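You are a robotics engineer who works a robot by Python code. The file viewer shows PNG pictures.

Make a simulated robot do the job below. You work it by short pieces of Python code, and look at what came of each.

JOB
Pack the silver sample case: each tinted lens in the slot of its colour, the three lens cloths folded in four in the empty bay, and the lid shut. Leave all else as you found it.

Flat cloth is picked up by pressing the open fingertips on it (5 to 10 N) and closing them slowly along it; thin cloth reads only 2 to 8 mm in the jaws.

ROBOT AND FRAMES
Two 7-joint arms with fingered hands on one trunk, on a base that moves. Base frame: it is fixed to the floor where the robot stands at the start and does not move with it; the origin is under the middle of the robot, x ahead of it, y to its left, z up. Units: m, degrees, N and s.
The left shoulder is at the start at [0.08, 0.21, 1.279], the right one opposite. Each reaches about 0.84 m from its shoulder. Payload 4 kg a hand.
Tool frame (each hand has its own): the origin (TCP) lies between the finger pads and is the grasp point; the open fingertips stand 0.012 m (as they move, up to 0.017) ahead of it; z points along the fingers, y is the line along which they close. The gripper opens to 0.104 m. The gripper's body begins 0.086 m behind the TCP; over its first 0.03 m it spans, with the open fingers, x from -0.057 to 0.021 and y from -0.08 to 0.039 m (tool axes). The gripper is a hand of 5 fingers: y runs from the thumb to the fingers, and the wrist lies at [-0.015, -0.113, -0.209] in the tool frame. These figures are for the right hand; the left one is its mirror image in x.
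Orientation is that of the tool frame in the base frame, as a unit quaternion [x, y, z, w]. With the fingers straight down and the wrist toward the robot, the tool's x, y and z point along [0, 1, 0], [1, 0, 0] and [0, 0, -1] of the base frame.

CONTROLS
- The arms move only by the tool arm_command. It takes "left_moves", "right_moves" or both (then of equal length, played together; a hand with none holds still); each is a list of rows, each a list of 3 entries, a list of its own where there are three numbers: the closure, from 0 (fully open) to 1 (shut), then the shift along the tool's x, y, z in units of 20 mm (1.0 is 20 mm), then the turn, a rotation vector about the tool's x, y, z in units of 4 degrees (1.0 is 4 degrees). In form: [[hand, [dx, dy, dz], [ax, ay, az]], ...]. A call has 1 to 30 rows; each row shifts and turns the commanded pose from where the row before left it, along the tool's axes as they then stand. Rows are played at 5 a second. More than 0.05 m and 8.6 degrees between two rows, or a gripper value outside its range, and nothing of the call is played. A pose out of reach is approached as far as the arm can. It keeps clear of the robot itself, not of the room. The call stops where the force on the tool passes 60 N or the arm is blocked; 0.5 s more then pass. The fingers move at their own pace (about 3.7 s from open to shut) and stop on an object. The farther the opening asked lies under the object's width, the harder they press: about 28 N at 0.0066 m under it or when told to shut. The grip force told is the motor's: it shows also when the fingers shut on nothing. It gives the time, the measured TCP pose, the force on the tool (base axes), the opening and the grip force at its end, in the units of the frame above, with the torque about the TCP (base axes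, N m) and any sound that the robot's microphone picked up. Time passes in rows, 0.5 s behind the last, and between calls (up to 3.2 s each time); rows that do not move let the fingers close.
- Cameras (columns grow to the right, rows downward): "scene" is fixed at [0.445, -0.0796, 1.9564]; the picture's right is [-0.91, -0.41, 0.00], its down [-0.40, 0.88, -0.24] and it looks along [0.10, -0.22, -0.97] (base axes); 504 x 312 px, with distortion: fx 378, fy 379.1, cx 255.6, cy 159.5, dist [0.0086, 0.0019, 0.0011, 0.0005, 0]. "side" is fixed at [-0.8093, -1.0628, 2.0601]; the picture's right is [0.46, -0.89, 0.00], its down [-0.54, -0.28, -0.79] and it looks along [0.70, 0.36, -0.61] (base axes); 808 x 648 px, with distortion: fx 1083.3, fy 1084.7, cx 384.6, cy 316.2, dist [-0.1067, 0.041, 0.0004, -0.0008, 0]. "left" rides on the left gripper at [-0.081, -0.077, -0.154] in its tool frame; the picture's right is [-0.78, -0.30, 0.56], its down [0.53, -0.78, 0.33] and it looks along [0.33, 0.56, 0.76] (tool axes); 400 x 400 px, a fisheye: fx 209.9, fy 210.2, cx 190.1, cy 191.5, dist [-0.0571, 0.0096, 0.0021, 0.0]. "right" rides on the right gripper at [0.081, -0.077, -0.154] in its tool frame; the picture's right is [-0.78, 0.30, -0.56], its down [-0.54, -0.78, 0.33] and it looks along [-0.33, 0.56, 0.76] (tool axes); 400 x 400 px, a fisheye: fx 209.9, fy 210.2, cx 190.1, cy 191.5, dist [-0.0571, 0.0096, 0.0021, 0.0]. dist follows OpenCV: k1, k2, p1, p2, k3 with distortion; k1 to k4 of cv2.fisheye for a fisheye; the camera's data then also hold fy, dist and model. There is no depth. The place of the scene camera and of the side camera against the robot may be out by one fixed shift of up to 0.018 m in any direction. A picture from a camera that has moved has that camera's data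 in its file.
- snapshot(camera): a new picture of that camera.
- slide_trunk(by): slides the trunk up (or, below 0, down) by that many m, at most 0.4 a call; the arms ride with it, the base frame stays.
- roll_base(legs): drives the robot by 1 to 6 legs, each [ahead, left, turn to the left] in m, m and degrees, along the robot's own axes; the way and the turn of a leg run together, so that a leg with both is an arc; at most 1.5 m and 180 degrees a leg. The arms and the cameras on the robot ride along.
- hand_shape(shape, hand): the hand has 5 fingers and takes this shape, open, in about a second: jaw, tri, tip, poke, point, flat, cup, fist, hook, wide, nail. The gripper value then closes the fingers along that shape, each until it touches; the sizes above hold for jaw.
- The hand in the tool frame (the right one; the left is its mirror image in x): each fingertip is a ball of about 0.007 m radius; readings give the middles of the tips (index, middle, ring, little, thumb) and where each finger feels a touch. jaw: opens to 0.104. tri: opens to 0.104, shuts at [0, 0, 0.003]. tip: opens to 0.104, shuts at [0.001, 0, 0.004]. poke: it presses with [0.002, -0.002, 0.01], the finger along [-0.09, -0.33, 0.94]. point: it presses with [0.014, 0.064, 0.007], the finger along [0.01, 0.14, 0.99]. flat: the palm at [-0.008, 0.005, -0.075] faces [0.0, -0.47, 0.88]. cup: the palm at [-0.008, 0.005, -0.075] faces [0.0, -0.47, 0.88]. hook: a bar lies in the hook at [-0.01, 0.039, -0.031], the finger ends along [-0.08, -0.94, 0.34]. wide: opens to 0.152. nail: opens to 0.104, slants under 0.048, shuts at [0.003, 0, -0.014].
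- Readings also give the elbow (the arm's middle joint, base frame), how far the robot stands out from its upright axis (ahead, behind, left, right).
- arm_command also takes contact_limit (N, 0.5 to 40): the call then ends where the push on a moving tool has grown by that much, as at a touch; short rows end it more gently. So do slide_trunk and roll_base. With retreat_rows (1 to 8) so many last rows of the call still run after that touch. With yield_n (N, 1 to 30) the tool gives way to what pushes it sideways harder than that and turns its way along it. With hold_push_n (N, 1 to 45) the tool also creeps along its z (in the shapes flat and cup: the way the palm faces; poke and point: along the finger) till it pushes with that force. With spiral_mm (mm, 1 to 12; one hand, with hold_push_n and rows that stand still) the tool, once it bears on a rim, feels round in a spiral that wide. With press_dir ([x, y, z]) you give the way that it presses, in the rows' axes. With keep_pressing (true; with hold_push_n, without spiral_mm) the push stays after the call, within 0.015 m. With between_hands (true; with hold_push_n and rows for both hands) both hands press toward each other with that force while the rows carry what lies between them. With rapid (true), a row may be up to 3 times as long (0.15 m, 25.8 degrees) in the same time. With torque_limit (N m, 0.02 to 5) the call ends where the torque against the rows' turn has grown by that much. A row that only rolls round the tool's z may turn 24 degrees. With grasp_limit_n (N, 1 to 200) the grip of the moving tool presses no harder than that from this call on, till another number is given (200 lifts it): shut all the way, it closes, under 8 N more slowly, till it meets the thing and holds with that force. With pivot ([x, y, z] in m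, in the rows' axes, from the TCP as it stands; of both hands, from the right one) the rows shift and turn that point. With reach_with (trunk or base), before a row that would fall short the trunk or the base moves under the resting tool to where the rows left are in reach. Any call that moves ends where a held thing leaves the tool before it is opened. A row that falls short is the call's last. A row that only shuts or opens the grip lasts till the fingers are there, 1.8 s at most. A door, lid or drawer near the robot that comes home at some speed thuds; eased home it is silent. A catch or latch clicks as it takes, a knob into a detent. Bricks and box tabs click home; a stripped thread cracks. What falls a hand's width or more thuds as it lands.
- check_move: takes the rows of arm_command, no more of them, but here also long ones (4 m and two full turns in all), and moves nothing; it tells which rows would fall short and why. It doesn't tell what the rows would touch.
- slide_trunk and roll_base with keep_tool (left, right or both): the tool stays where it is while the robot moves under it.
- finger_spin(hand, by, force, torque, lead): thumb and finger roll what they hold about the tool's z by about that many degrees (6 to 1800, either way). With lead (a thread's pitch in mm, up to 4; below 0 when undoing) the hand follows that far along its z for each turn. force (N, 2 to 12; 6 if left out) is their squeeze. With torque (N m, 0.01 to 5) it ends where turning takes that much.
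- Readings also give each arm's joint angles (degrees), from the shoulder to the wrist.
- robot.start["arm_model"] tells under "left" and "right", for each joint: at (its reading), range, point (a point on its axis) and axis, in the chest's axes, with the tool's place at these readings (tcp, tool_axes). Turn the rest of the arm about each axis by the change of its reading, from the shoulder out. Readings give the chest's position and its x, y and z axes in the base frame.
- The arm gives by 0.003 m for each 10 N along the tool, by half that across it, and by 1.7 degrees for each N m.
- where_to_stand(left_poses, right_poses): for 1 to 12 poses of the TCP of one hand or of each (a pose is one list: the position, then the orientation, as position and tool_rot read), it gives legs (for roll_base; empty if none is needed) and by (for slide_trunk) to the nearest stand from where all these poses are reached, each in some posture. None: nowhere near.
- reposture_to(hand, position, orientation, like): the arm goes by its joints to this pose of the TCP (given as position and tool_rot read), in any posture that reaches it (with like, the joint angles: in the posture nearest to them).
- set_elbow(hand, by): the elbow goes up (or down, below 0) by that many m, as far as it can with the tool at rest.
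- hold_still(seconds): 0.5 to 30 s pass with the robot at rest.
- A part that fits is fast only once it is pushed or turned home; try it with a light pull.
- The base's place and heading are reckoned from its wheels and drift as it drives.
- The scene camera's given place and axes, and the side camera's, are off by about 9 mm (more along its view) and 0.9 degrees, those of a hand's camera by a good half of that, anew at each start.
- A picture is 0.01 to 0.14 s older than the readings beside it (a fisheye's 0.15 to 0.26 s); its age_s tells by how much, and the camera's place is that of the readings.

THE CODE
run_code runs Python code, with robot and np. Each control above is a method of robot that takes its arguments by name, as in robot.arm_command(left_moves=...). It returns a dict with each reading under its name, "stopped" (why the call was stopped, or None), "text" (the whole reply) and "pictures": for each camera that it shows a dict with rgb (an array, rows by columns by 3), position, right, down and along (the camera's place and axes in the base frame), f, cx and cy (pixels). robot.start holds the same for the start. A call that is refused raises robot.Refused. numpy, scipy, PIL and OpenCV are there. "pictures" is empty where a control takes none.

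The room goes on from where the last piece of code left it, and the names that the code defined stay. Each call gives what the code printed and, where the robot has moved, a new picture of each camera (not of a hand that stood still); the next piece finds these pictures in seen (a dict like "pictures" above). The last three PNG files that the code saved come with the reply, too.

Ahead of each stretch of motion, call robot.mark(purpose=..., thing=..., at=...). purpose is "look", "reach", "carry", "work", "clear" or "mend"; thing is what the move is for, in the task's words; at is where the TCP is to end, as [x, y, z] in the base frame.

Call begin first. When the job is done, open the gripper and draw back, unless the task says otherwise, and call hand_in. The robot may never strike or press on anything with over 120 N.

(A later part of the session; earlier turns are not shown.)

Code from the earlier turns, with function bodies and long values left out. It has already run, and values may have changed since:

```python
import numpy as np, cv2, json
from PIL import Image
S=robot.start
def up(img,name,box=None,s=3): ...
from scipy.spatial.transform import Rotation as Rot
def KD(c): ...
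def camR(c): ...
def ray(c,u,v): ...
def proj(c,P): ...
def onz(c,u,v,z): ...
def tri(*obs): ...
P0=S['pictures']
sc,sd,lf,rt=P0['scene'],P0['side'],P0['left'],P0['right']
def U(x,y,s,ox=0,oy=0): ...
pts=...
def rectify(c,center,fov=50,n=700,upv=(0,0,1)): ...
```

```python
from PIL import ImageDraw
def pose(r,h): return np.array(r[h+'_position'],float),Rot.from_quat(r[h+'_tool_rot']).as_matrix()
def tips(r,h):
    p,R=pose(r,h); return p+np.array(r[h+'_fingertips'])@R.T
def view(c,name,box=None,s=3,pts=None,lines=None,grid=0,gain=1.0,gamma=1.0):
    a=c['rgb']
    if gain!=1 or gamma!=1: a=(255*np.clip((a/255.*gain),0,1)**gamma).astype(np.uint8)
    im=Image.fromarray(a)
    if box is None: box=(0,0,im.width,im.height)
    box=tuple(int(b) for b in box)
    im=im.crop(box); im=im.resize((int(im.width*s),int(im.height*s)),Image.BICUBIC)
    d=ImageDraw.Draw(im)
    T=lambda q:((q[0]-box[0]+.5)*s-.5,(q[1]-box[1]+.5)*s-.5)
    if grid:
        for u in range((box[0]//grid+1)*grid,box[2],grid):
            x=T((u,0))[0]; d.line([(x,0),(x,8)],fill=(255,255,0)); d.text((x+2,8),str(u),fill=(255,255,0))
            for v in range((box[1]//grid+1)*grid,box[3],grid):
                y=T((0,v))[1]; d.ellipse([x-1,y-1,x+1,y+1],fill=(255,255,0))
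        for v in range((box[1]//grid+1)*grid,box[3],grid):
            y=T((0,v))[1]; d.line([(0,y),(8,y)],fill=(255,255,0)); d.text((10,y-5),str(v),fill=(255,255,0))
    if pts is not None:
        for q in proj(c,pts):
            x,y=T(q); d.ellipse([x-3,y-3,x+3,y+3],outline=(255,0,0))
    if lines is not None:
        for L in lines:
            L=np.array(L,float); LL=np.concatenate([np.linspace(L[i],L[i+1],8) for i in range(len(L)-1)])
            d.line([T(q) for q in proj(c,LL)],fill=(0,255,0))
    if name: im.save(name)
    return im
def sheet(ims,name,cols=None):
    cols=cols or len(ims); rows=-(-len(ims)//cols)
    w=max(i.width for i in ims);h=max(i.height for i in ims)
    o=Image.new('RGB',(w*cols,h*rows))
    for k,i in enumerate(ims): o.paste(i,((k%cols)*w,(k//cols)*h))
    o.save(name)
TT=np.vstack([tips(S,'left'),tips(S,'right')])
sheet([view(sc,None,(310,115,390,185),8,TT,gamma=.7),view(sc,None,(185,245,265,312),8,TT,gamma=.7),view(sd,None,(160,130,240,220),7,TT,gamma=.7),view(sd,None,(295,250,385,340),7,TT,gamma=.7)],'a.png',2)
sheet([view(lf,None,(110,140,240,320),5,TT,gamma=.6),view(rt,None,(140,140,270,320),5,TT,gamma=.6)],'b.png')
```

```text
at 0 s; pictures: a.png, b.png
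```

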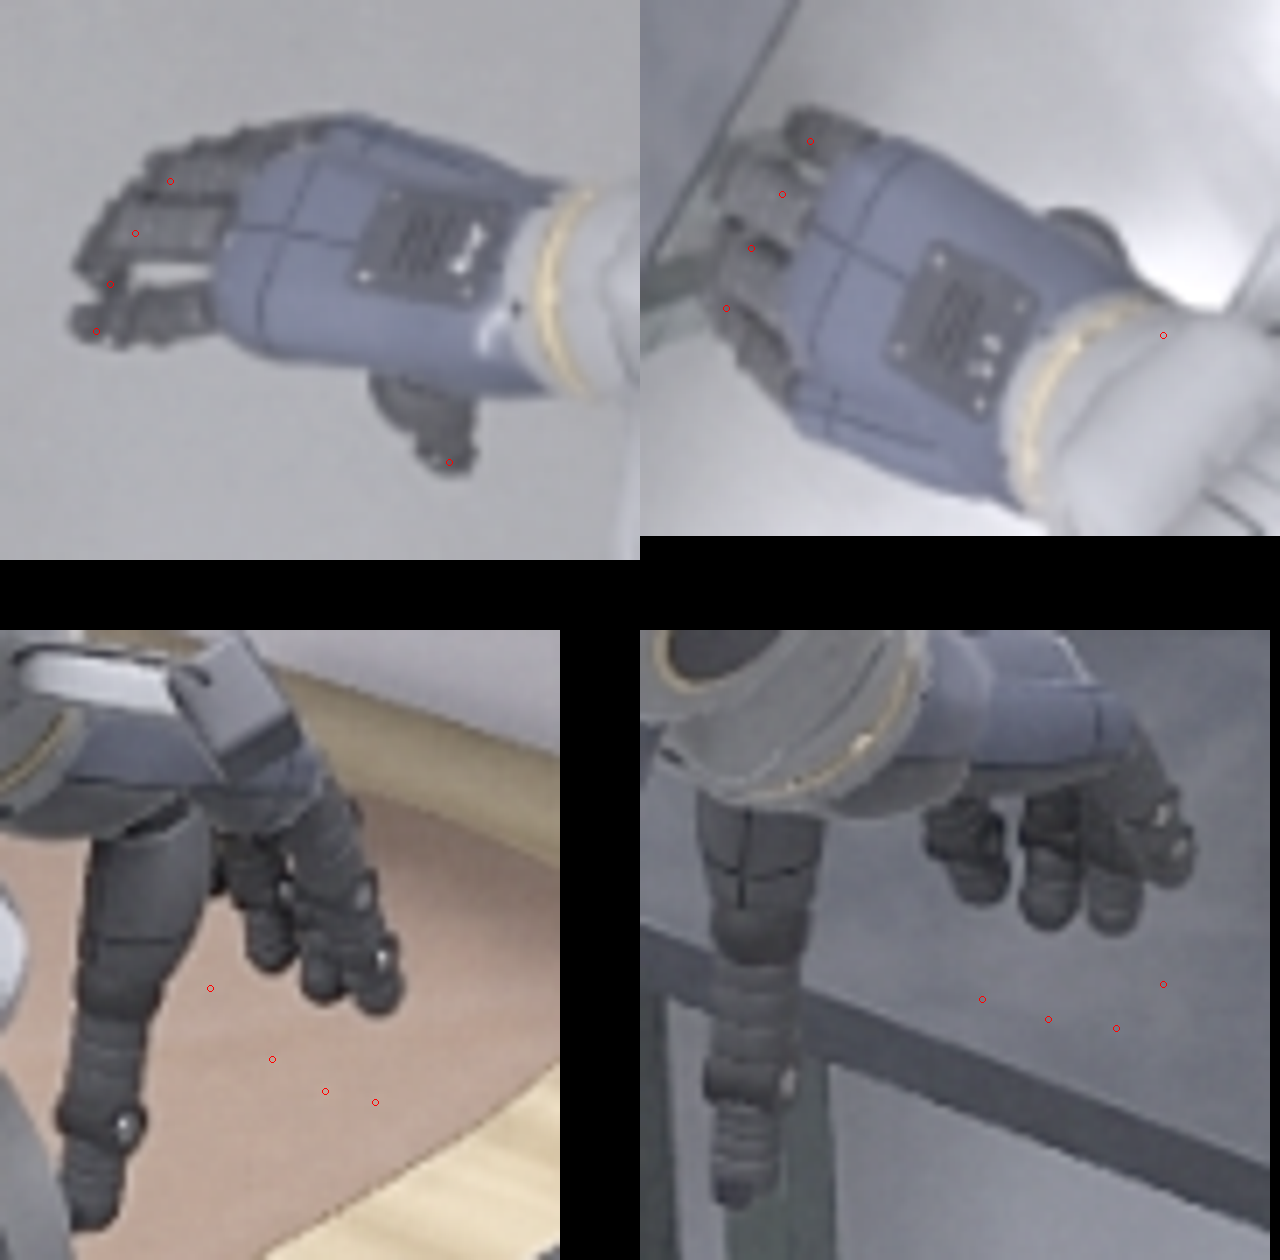

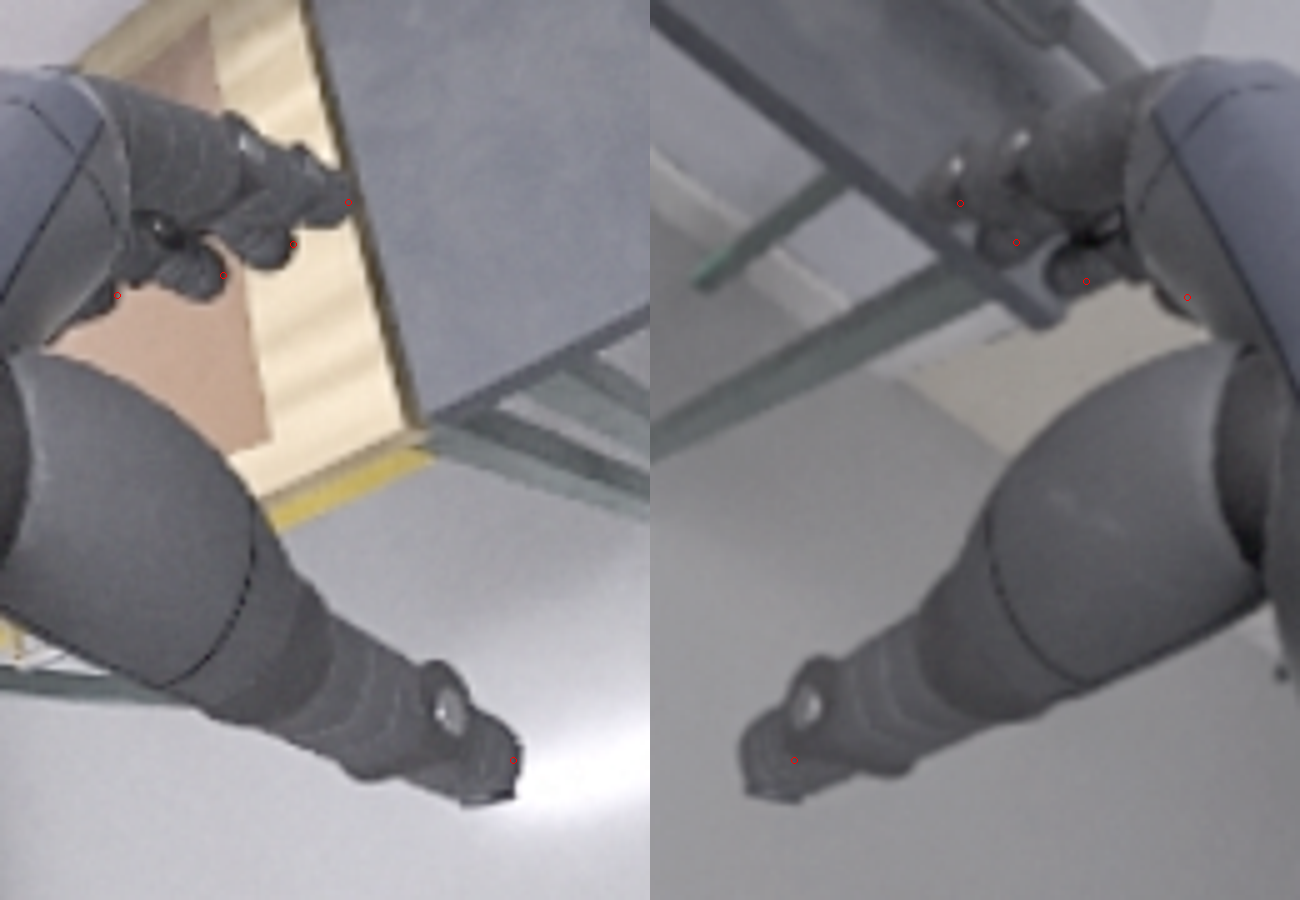

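```python
view(lf,'a.png',(150,0,400,260),6,grid=10,gamma=.7)
view(rt,'b.png',(20,0,310,250),5,grid=10,gamma=.7)
view(sd,'c.png',(180,10,600,390),4,grid=20,gamma=.8)
```

```text
at 0 s; pictures: a.png, b.png, c.png
```

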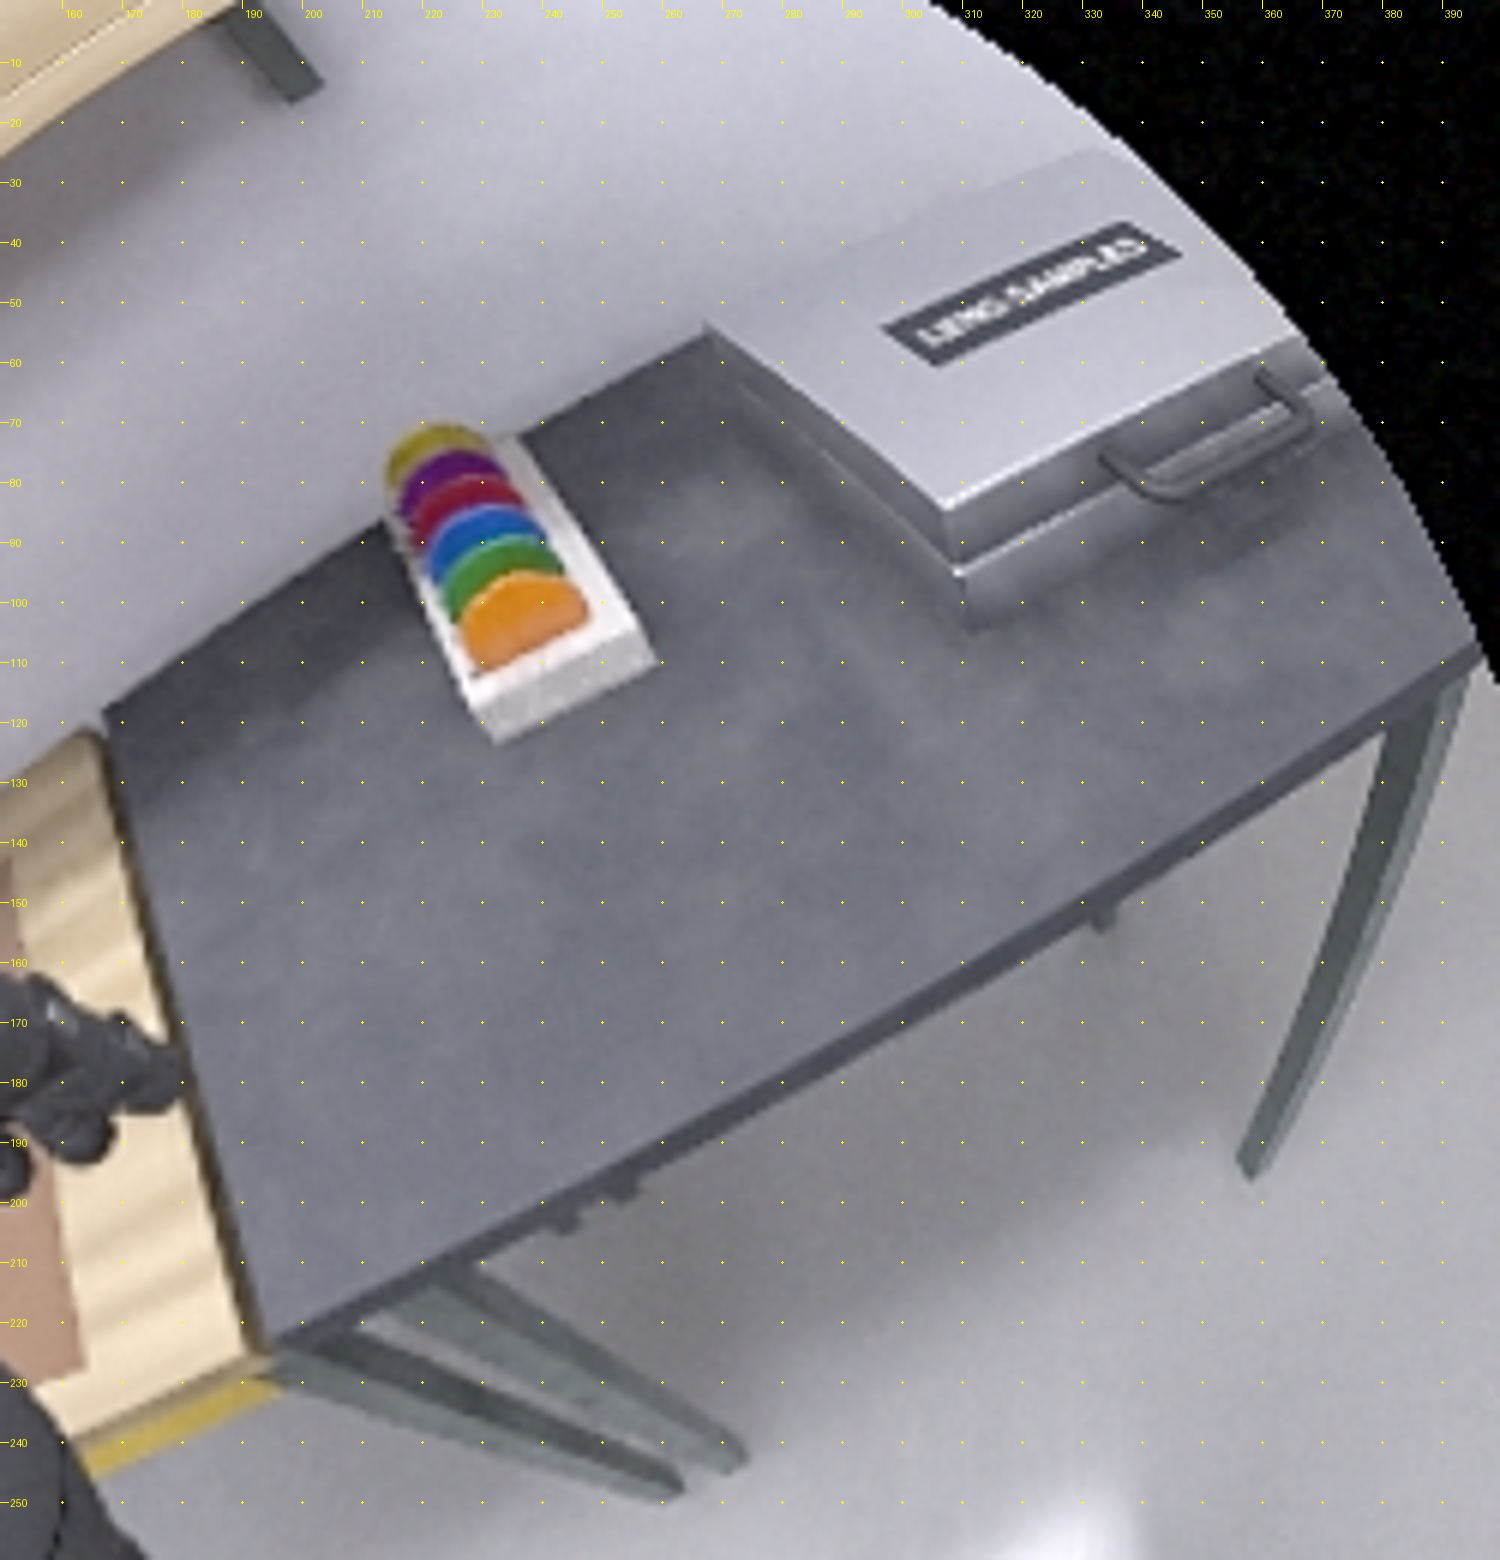

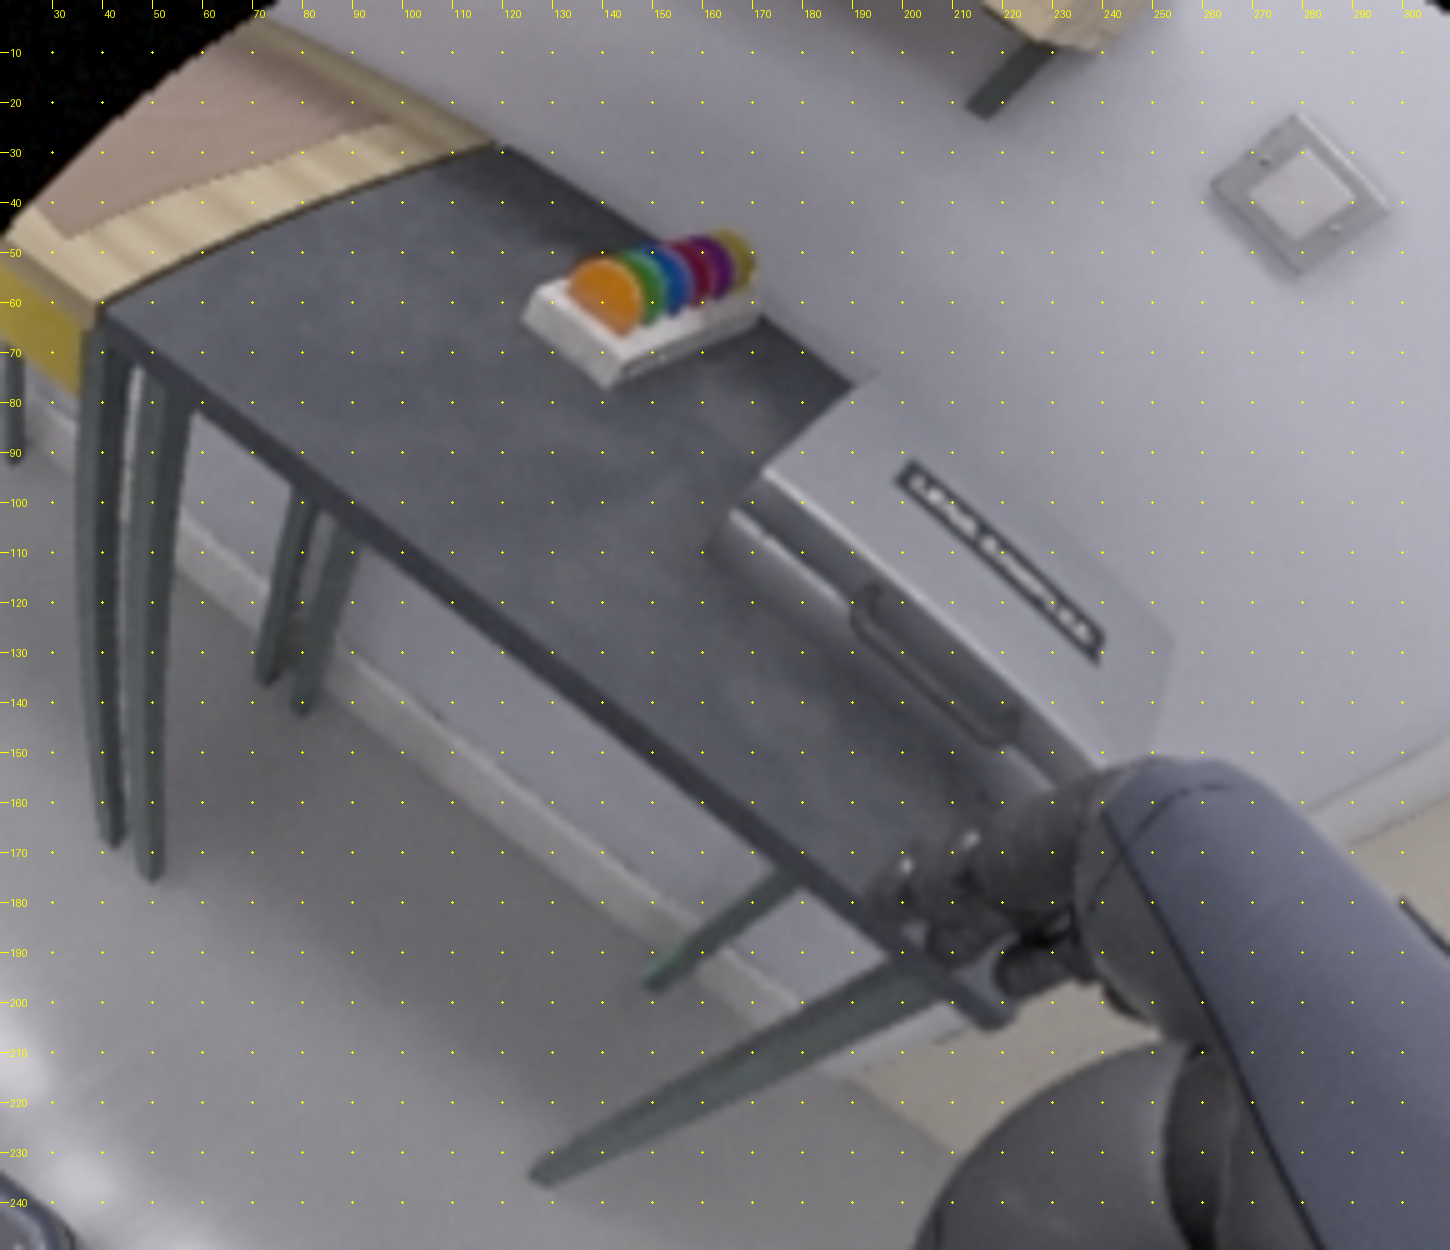

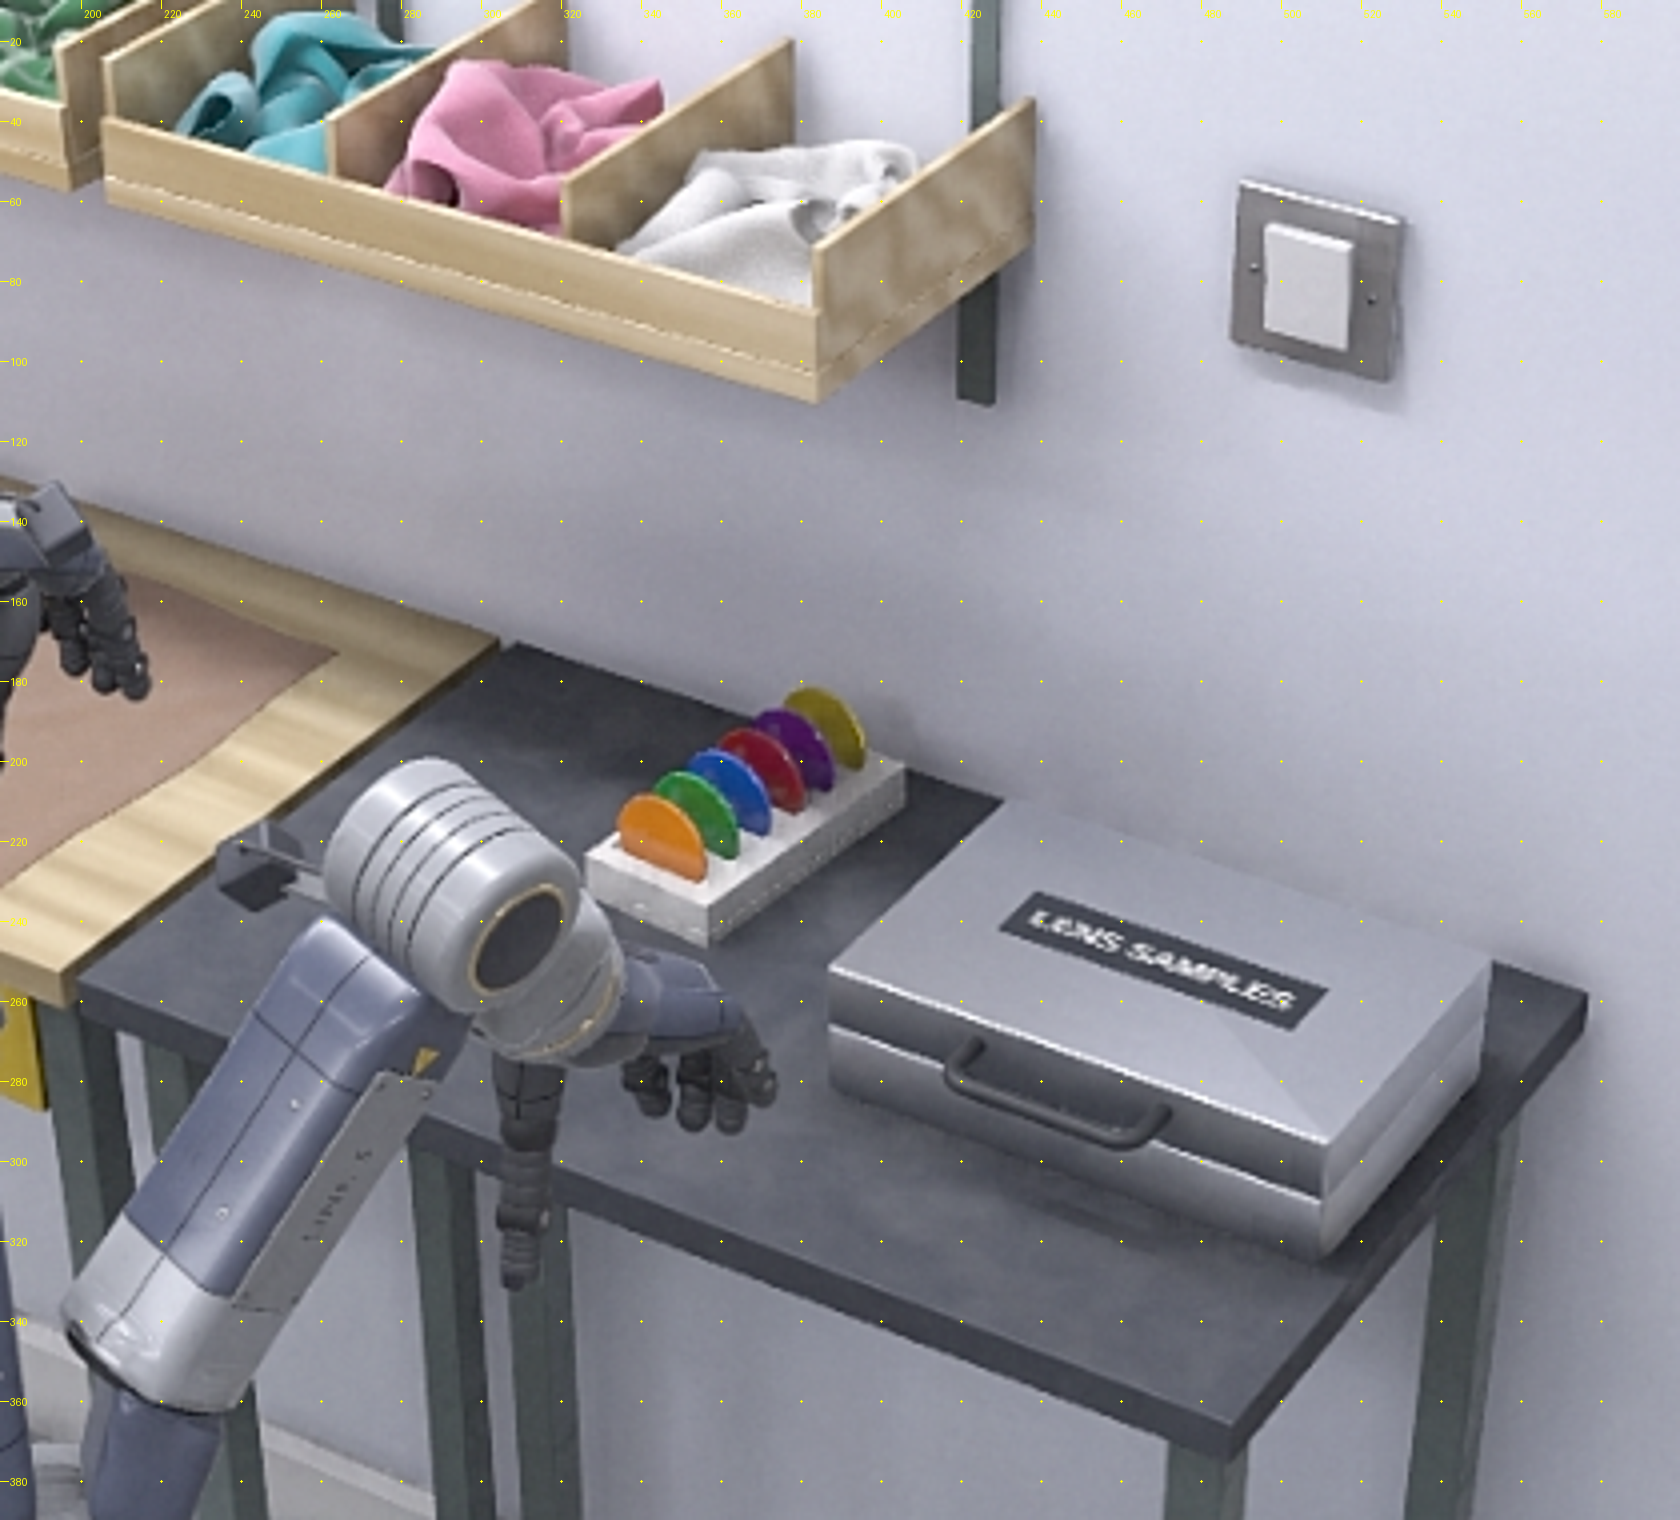

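```python
view(sc,'a.png',(60,0,300,170),7,grid=10,gamma=.7)
view(sc,'b.png',(0,140,240,312),7,grid=10,gamma=.7)
```

```text
at 0 s; pictures: a.png, b.png
```

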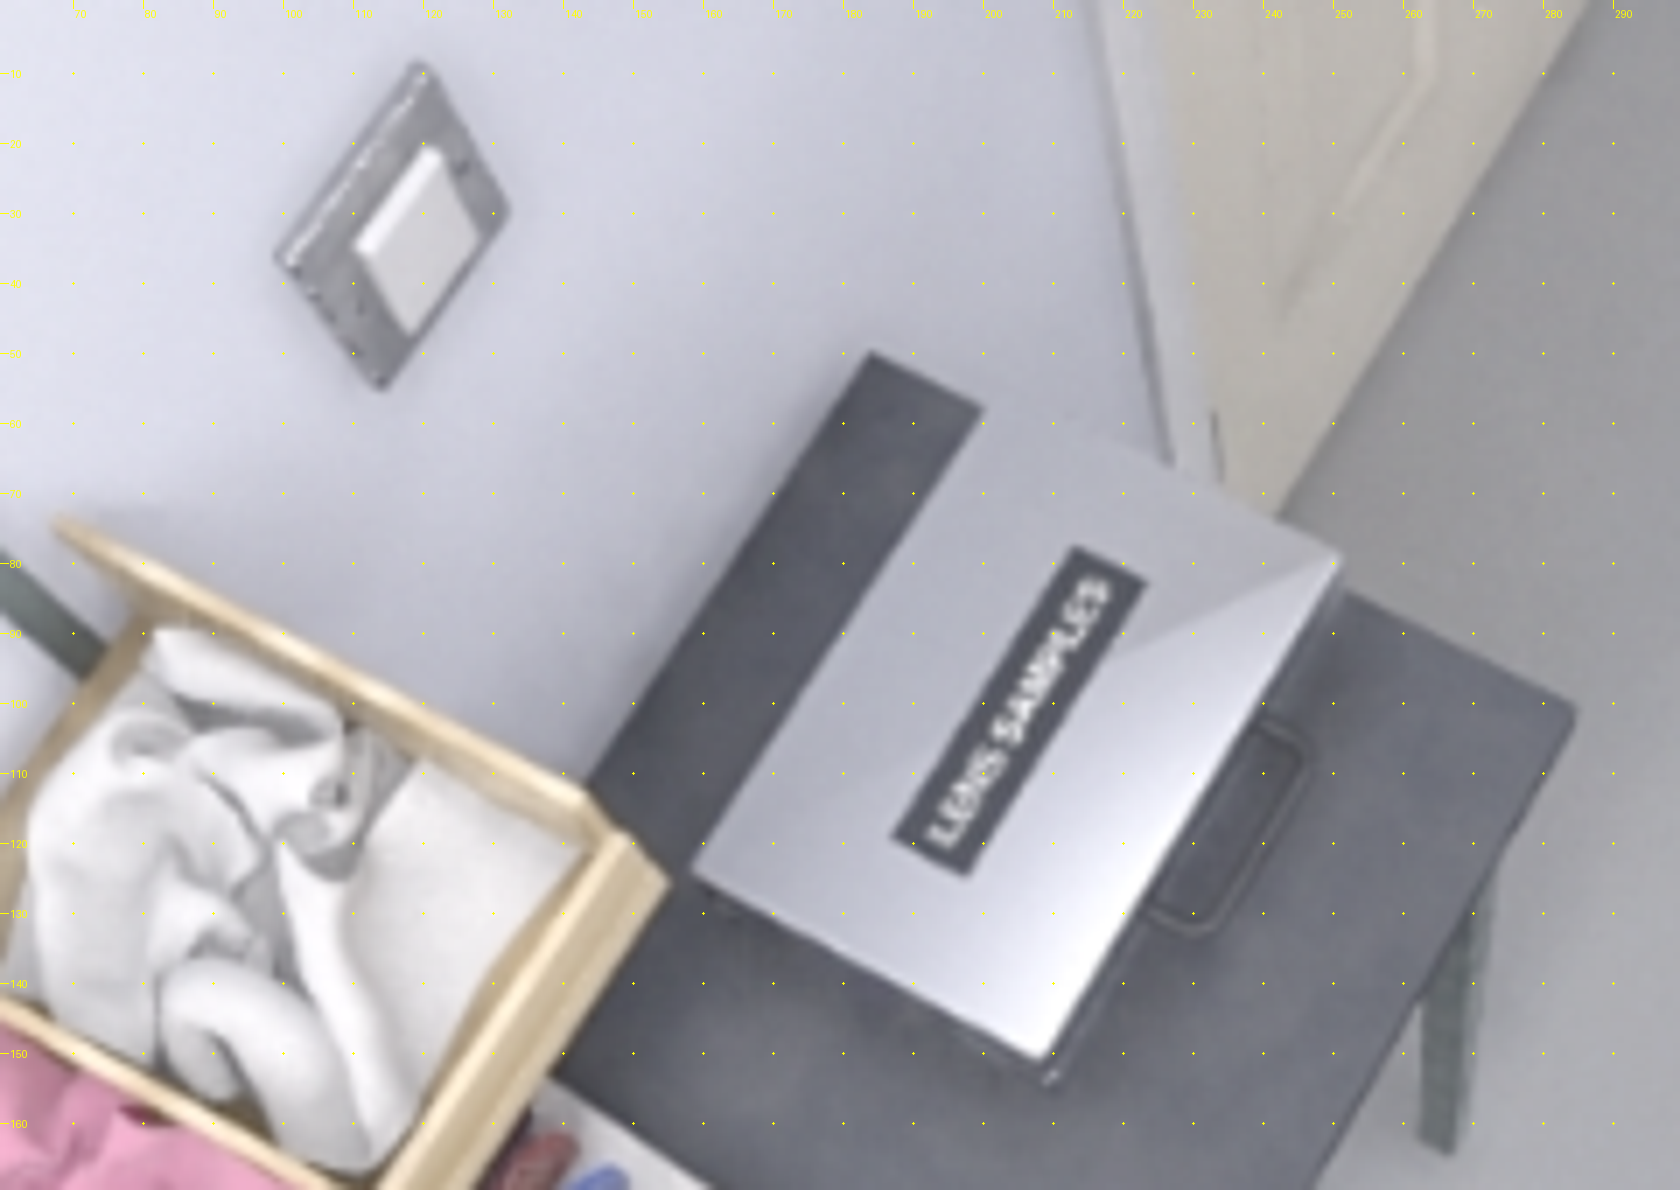

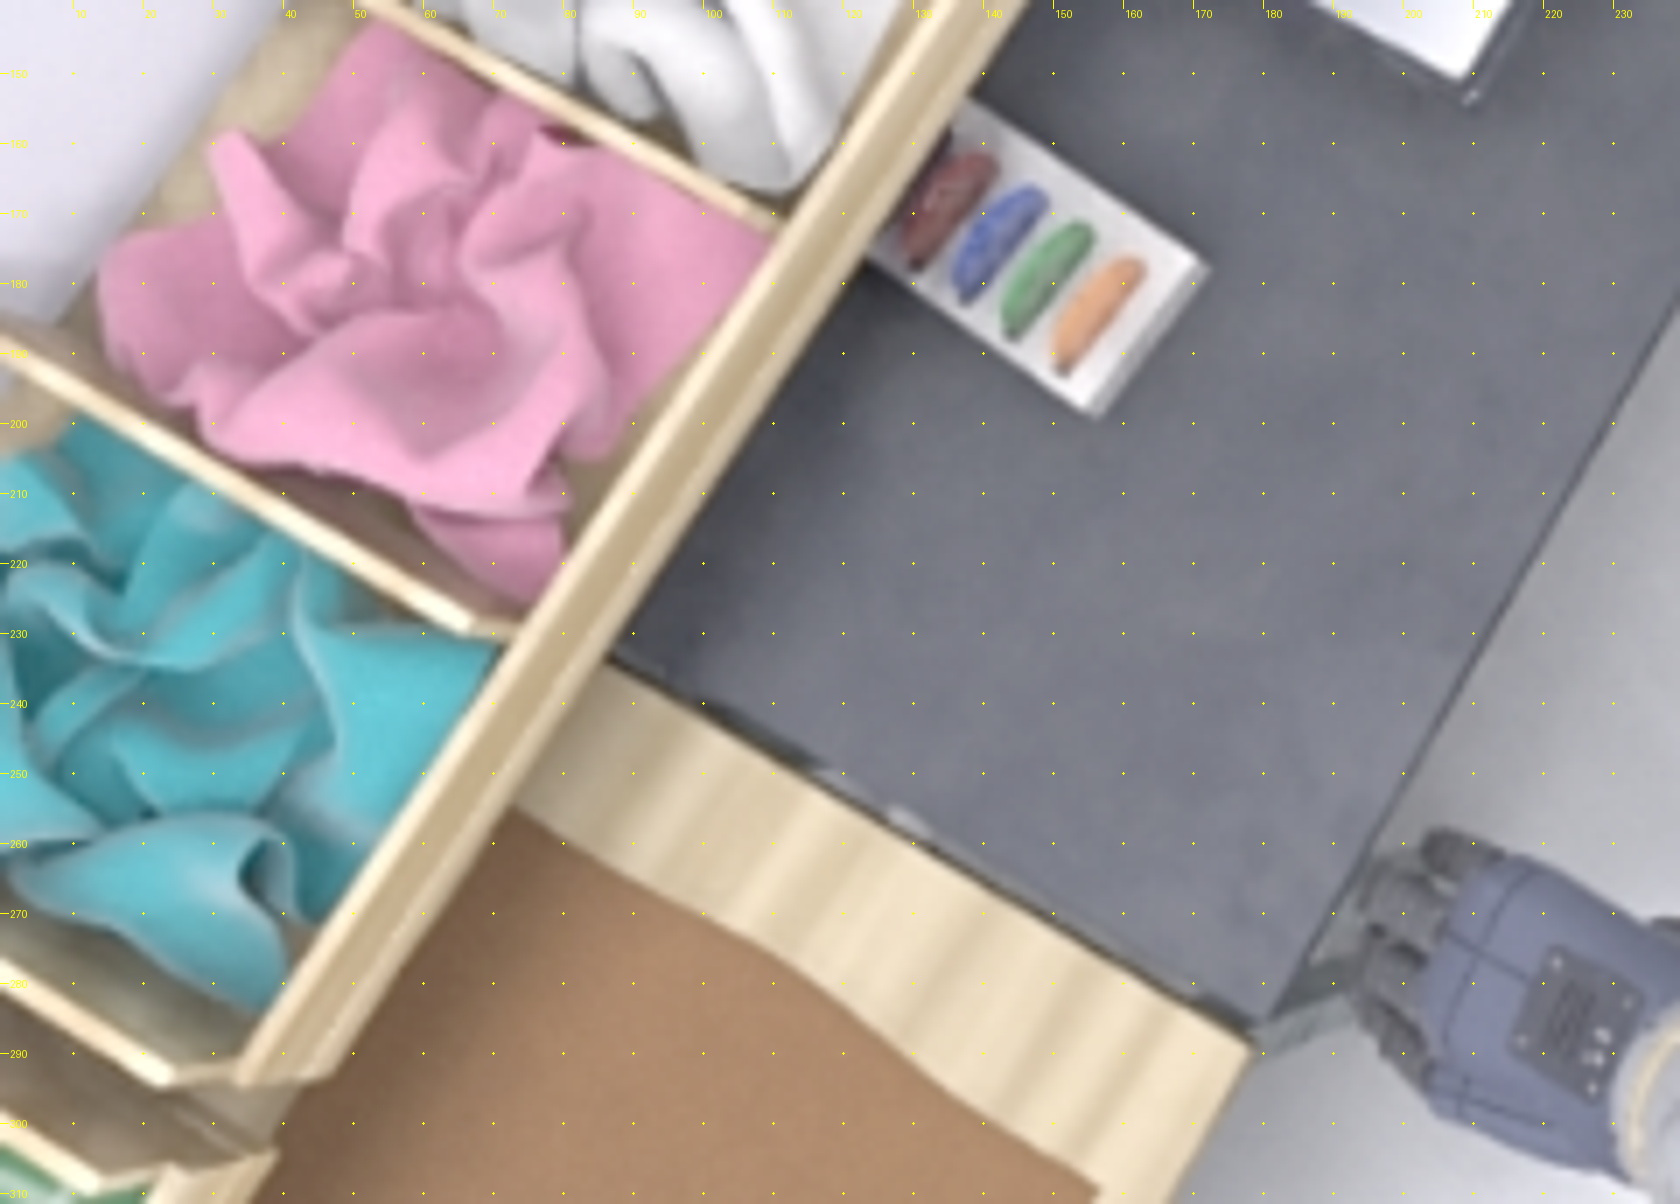

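```python
from scipy.optimize import least_squares
CAMS=['scene','side','left','right']
CORR={k:np.zeros(6) for k in CAMS}
def cor(c,name,x=None):
    x=CORR[name] if x is None else x
    R=camR(c); R2=R@Rot.from_rotvec(x[3:]).as_matrix()
    o=dict(c); o['position']=np.array(c['position'])+R@x[:3]; o['right'],o['down'],o['along']=R2.T
    return o
OBS=[]  # (camname, pic, key or xyz, uv, sigma)
def add(name,pic,s,ox,oy,d,sig=0.6):
    for k,v in d.items(): OBS.append((name,pic,k,np.array(U(*v,s,ox,oy)),sig))
def addk(name,pic,s,ox,oy,L,sig=1.0):
    for P,v in L: OBS.append((name,pic,np.array(P),np.array(U(*v,s,ox,oy)),sig))
add('left',lf,6,150,0,dict(lBL=(880,327),lFL=(935,368),lBR=(1127,220),lFR=(1184,254),cFL=(945,505),cBL=(705,322),cFLs=(957,573),rFLb=(497,744),rFRb=(660,661),rFLt=(470,710),rFRt=(638,622),tBL=(102,712),wFR=(250,1352),bFR=(88,1368),brk=(307,95)))
add('right',rt,5,20,0,dict(lBL=(911,458),lFL=(893,481),lBR=(1107,638),lFR=(1099,666),cFL=(763,470),cBL=(875,372),cFLs=(731,512),cBR=(1174,636),rFLb=(521,318),rFRb=(607,388),rFLt=(537,290),rFRt=(625,355),tBL=(507,145),bFR=(68,239),bBR=(393,123),s1=(1265,161),s2=(1336,228),brk=(976,112)))
add('side',sd,4,180,10,dict(lBL=(1035,890),lFL=(998,930),lBR=(1329,991),lFR=(1294,1031),cFL=(830,966),cFR=(1328,1143),cBR=(1490,961),cFLs=(829,1026),rFLt=(586,857),rFRt=(709,906),rFRb=(709,948),tBL=(515,642),tBR=(1588,995),tFR=(1232,1424),tFL=(78,978),wFR=(63,972),bBR=(339,652),s1=(1255,267),s2=(1372,299),shFRb=(818,403),shRB=(1032,98),shRF=(817,247),d2F=(330,117),shLF=(108,58),brk=(976,403)))
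add('scene',sc,7,60,0,dict(lBL=(889,837),lFL=(968,879),lBR=(1073,544),lFR=(1149,582),cFL=(1042,1060),cFR=(1340,558),cBL=(691,871),cFLs=(1050,1077),tBR=(869,349),tFR=(1577,707),s1=(361,305),s2=(463,166),shFRb=(671,881),shRB=(55,520),shRF=(583,797)))
add('scene',sc,7,0,140,dict(rFLt=(1085,408),rFRt=(1200,260),rFLb=(1097,419),rFRb=(1213,268),wFR=(1253,1047),tFL=(1265,1022),bFR=(1102,1188),d2F=(470,625),shLF=(170,1080)))
TL,TR=tips(S,'left'),tips(S,'right')
addk('side',sd,7,160,130,[(TL[0],(378,360)),(TL[1],(325,347)),(TL[2],(270,316)),(TL[4],(92,574))])
addk('side',sd,7,295,250,[(TR[0],(338,250)),(TR[1],(409,273)),(TR[2],(472,278)),(TR[3],(525,230)),(TR[4],(102,550))])
addk('scene',sc,8,310,115,[(TR[4],(445,452)),(TR[0],(90,325))])
addk('left',lf,5,110,140,[(TL[0],(325,197)),(TL[1],(267,243)),(TL[2],(198,275)),(TL[4],(485,757))],1.5)
addk('right',rt,5,140,140,[(TR[0],(295,197)),(TR[1],(353,243)),(TR[2],(422,272)),(TR[4],(126,757))],1.5)
PT={}
def BA(extra=None,verbose=True):
    keys=sorted({o[2] for o in OBS if isinstance(o[2],str)})
    for k in keys:
        if k not in PT: PT[k]=tri(*[(cor(o[1],o[0]),*o[3]) for o in OBS if isinstance(o[2],str) and o[2]==k])[0]
    x0=np.concatenate([CORR[k] for k in CAMS]+[PT[k] for k in keys])
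    grp={}
    for o in OBS: grp.setdefault((o[0],id(o[1])),[]).append(o)
    def f(x):
        P={k:x[24+3*i:27+3*i] for i,k in enumerate(keys)}; r=[]
        for (n,_),L in grp.items():
            i=CAMS.index(n); c=cor(L[0][1],n,x[6*i:6*i+6])
            q=proj(c,[P[o[2]] if isinstance(o[2],str) else o[2] for o in L])
            r.append(((q-np.array([o[3] for o in L]))/np.array([o[4] for o in L])[:,None]).ravel())
        for i,n in enumerate(CAMS):
            sg=np.array([.011]*3+[.012]*3) if i<2 else np.array([.003]*3+[.007]*3)
            r.append(x[6*i:6*i+6]/sg)
        if extra: r.append(np.array(extra(P)))
        return np.concatenate(r)
    s=least_squares(f,x0,loss='soft_l1',x_scale=0.01)
    for i,n in enumerate(CAMS): CORR[n]=s.x[6*i:6*i+6]
    for i,k in enumerate(keys): PT[k]=s.x[24+3*i:27+3*i]
    if verbose:
        print('rms',np.sqrt(np.mean(s.fun**2)))
        for n in CAMS: print(n,CORR[n][:3]*1000,np.degrees(CORR[n][3:]))
def ex(P):
    r=[]
    for g in (['tBL','tBR','tFR','tFL','rFLb','rFRb'],['lBL','lFL','lBR','lFR','cFL','cFR','cBL','cBR']):
        z=np.array([P[k][2] for k in g]); r+=list((z-z.mean())/0.001)
    return r
BA(ex)
for k,v in PT.items(): print(k,v)
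```

```text
rms 0.4390541651139668
scene [-1.4202  8.4239 -2.3275] [0.3569 0.0391 0.1251]
side [ 1.9676  7.5107 -2.4725] [-0.6461 -0.0634  0.0848]
left [ 3.5533 -0.2857  0.1223] [-0.1853  0.3904 -0.4428]
right [ 3.0138  0.934  -0.4821] [-0.071   0.0054  0.0711]
bBR [0.9561 0.1551 0.7889]
bFR [0.6418 0.1758 0.7996]
brk [ 0.976  -0.2317  1.0291]
cBL [ 0.8684 -0.3049  0.8733]
cBR [ 0.8474 -0.5696  0.8734]
cFL [ 0.6955 -0.2917  0.8739]
cFLs [ 0.6962 -0.2916  0.8386]
cFR [ 0.675  -0.5555  0.8738]
d2F [0.8047 0.0321 1.1988]
lBL [ 0.7984 -0.3528  0.8743]
lBR [ 0.785  -0.5122  0.8741]
lFL [ 0.7601 -0.3504  0.8741]
lFR [ 0.7476 -0.5094  0.8743]
rFLb [ 0.7908 -0.1021  0.8   ]
rFLt [ 0.7906 -0.1025  0.8245]
rFRb [ 0.7761 -0.1817  0.8004]
rFRt [ 0.7757 -0.1812  0.8271]
s1 [ 0.9638 -0.3828  1.1425]
s2 [ 0.9577 -0.4447  1.1431]
shFRb [ 0.7757 -0.2452  1.1245]
shLF [0.8149 0.1683 1.1994]
shRB [ 0.9786 -0.2569  1.1977]
shRF [ 0.7824 -0.2419  1.1993]
tBL [0.9945 0.0609 0.8001]
tBR [ 0.9443 -0.5943  0.7998]
tFL [0.6092 0.0916 0.7999]
tFR [ 0.5573 -0.5633  0.8   ]
wFR [0.6101 0.1021 0.7991]
at 0 s; pictures: none, as the robot has not moved
```

```python
SC,SD,LF,RT=cor(sc,'scene'),cor(sd,'side'),cor(lf,'left'),cor(rt,'right')
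TH=np.radians(-4.53); RW=Rot.from_euler('z',TH).as_matrix()
W=lambda u,v,z: RW@np.array([u,v,z],float)
iW=lambda p: np.array(p,float)@RW
# handle corners
for n,o in {'hL':[(SD,*U(955,1078,4,180,10)),(SC,*U(1205,930,7,60,0)),(LF,*U(1160,495,6,150,0)),(RT,*U(855,620,5,20,0))],
 'hR':[(SD,*U(1125,1140,4,180,10)),(SC,*U(1307,757,7,60,0)),(LF,*U(1305,425,6,150,0)),(RT,*U(997,742,5,20,0))],
 'postL':[(SD,*U(977,1045,4,180,10)),(LF,*U(1108,456,6,150,0)),(RT,*U(875,592,5,20,0))],
 'postR':[(SD,*U(1163,1113,4,180,10)),(LF,*U(1263,376,6,150,0))]}.items():
    p,e=tri(*o); print(n,iW(p),np.array(e))
for k in PT: print(k,iW(PT[k]))
AM=S['arm_model']
def fk(h,q,full=False):
    m=AM[h]; R=np.eye(3); t=np.zeros(3); pts=[];axs=[]
    for a0,p,ax,qi in zip(m['at'],m['point'],m['axis'],q):
        p=np.array(p);ax=np.array(ax)/np.linalg.norm(ax)
        pts.append(R@p+t);axs.append(R@ax)
        Ri=Rot.from_rotvec(ax*np.radians(qi-a0)).as_matrix()
        t=t+R@(p-Ri@p); R=R@Ri
    P=R@np.array(m['tcp'])+t; RR=R@np.array(m['tool_axes']).T
    return (P,RR,np.array(pts),np.array(axs)) if full else (P,RR)
def ik(h,P,R,q0,it=60,wq=0.0):
    lo,hi=np.array(AM[h]['range']).T; q=np.array(q0,float)
    for _ in range(it):
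        p,r,pts,axs=fk(h,q,True)
        e=np.concatenate([P-p,0.2*Rot.from_matrix(R@r.T).as_rotvec()])
        J=np.vstack([np.cross(axs,p-pts).T,0.2*axs.T])
        Ji=J.T@np.linalg.inv(J@J.T+1e-4*np.eye(6))
        mid=(lo+hi)/2; g=-((q-mid)/((hi-lo)/2))**5*0.1
        dq=Ji@e+(np.eye(7)-Ji@J)@g
        dq*=min(1,0.3/np.abs(dq).max())
        q=np.clip(q+np.degrees(dq),lo+2,hi-2)
    p,r=fk(h,q)
    return q,np.linalg.norm(P-p),np.degrees(Rot.from_matrix(R@r.T).magnitude())
DOWN=np.array([[0,1,0],[1,0,0],[0,0,-1.]]).T
def ori(yaw=0,pitch=0,roll=0,frame=None):
    # from fingers-down; pitch>0 tips the fingers forward, roll>0 tips them to the left (about the closing line), yaw about vertical
    R=Rot.from_euler('z',yaw,degrees=True).as_matrix()@Rot.from_euler('y',-pitch,degrees=True).as_matrix()@Rot.from_euler('x',roll,degrees=True).as_matrix()@DOWN
    return (RW if frame is None else frame)@R
for h in ('left','right'):
    P,R,pts,axs=fk(h,AM[h]['at'],True); print(h,np.linalg.norm(pts[3]-pts[1]),np.linalg.norm(pts[5]-pts[3]),(pts[5]-P)@R,(pts[6]-P)@R)
def test(h,base,L,zc=1.2786):
    q=np.array(AM[h]['at'])
    for n,p,a in L:
        P=np.array(p)-np.array([base[0],base[1],zc]); q,e,er=ik(h,P,ori(*a,frame=np.eye(3)),q)
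        print(n,np.round(q),round(e,3),round(er,1),'elbow',fk(h,q,True)[2][3]+np.array([base[0],base[1],zc]))
L=[('handle',(.688,-.368,.857),(0,50,0)),('mid',(.76,-.368,1.0),(0,40,0)),('open',(.93,-.368,1.035),(0,30,0)),('slot',(.8,-.3,.86),(0,0,0)),('slot',(.8,-.45,.86),(0,0,0)),('lens0',(.81,-.08,.86),(0,0,20)),('lens5',(.95,-.08,.86),(0,0,20))]
for b in [(.25,-.1),(.3,-.1),(.3,-.05)]:
    print(b);test('right',b,L)
```

```text
hL [ 0.6871 -0.3218  0.8589] [0.0013 0.001  0.0007 0.0012]
hR [ 0.6858 -0.4141  0.8595] [0.0013 0.0005 0.0027 0.0018]
postL [ 0.7142 -0.3194  0.8601] [0.0008 0.0009 0.0011]
postR [ 0.7132 -0.4188  0.861 ] [0.0001 0.0001]
bBR [0.9409 0.2301 0.7889]
bFR [0.6259 0.226  0.7996]
brk [ 0.9912 -0.1538  1.0291]
cBL [ 0.8898 -0.2353  0.8733]
cBR [ 0.8897 -0.5009  0.8734]
cFL [ 0.7163 -0.2359  0.8739]
cFLs [ 0.7171 -0.2357  0.8386]
cFR [ 0.7168 -0.5005  0.8738]
d2F [0.7996 0.0956 1.1988]
lBL [ 0.8238 -0.2887  0.8743]
lBR [ 0.823  -0.4486  0.8741]
lFL [ 0.7854 -0.2892  0.8741]
lFR [ 0.7855 -0.4487  0.8743]
rFLb [ 0.7964 -0.0393  0.8   ]
rFLt [ 0.7963 -0.0397  0.8245]
rFRb [ 0.7881 -0.1198  0.8004]
rFRt [ 0.7876 -0.1194  0.8271]
s1 [ 0.991  -0.3055  1.1425]
s2 [ 0.9898 -0.3677  1.1431]
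shFRb [ 0.7926 -0.1831  1.1245]
shLF [0.7991 0.2321 1.1994]
shRB [ 0.9958 -0.1788  1.1977]
shRF [ 0.7991 -0.1794  1.1993]
tBL [0.9865 0.1393 0.8001]
tBR [ 0.9883 -0.5178  0.7998]
tFL [0.6001 0.1394 0.7999]
tFR [ 0.6    -0.5175  0.8   ]
wFR [0.6002 0.15   0.7991]
left 0.30065909266143936 0.3007050714570674 [ 0.015  -0.1135 -0.2092] [ 0.015  -0.0713 -0.1533]
right 0.300681359581867 0.3006561158533117 [-0.015  -0.1134 -0.2092] [-0.015  -0.0714 -0.1533]
(0.25, -0.1)
handle [  66.  -25.  -18.   88.  101.  -50. -121.] 0.0 0.0 elbow [ 0.2634 -0.1794  1.0153]
mid [ 54.  -9. -31. 114.  37. -38. -41.] 0.0 0.0 elbow [ 0.2822 -0.2637  0.9853]
open [ 37.  38. -40.  83.  17. -45.   8.] 0.0 0.0 elbow [ 0.4574 -0.4213  1.0324]
slot [ 35.  22. -46.  85.   8. -64.  13.] 0.0 0.0 elbow [ 0.4018 -0.3782  0.9962]
slot [ 50.  27. -38.  77.  25. -63. -13.] 0.0 0.0 elbow [ 0.3979 -0.4104  1.0051]
lens0 [  9.  29. -46.  74.  12. -54.  45.] 0.0 0.0 elbow [ 0.4574 -0.3432  1.0101]
lens5 [ -7.  56. -40.  26.  35. -36.  30.] 0.0 0.0 elbow [ 0.5692 -0.2941  1.1007]
(0.3, -0.1)
handle [  65.  -31.   -8.   92.  100.  -59. -122.] 0.0 0.0 elbow [ 0.3032 -0.1562  1.0308]
mid [ 51. -19. -20. 121.  47. -42. -53.] 0.0 0.0 elbow [ 0.2992 -0.2224  1.0019]
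open [ 41.  29. -39.  95.  16. -50.   4.] 0.0 0.0 elbow [ 0.4679 -0.4042  1.0087]
slot [ 40.  11. -44.  96.   4. -66.   6.] 0.0 0.0 elbow [ 0.4006 -0.3457  0.9816]
slot [ 52.  17. -32.  88.  22. -67. -21.] 0.0 0.0 elbow [ 0.4131 -0.3707  0.9871]
lens0 [ 13.  20. -49.  85.   6. -57.  45.] 0.0 0.0 elbow [ 0.4619 -0.3442  0.9927]
lens5 [  1.  46. -45.  48.  25. -44.  40.] 0.0 0.0 elbow [ 0.5833 -0.3275  1.0607]
(0.3, -0.05)
handle [  64.  -23.   -3.   88.   99.  -62. -116.] 0.0 0.0 elbow [ 0.3168 -0.1379  1.0105]
mid [ 49. -12.  -9. 117.  55. -49. -56.] 0.0 0.0 elbow [ 0.3216 -0.1993  0.9897]
open [ 37.  28. -23.  92.  25. -51. -12.] 0.0 0.0 elbow [ 0.4727 -0.339   1.0054]
slot [ 35.  10. -28.  95.   9. -67.  -6.] 0.0 0.0 elbow [ 0.4007 -0.2861  0.9806]
slot [ 47.  20. -18.  82.  25. -69. -31.] 0.0 0.0 elbow [ 0.4316 -0.3262  0.9911]
lens0 [ 14.  14. -37.  88.   9. -58.  30.] 0.0 0.0 elbow [ 0.4288 -0.2845  0.9839]
lens5 [  5.  41. -36.  52.  25. -47.  29.] 0.0 0.0 elbow [ 0.562  -0.2879  1.0434]
at 0 s; pictures: none, as the robot has not moved
```

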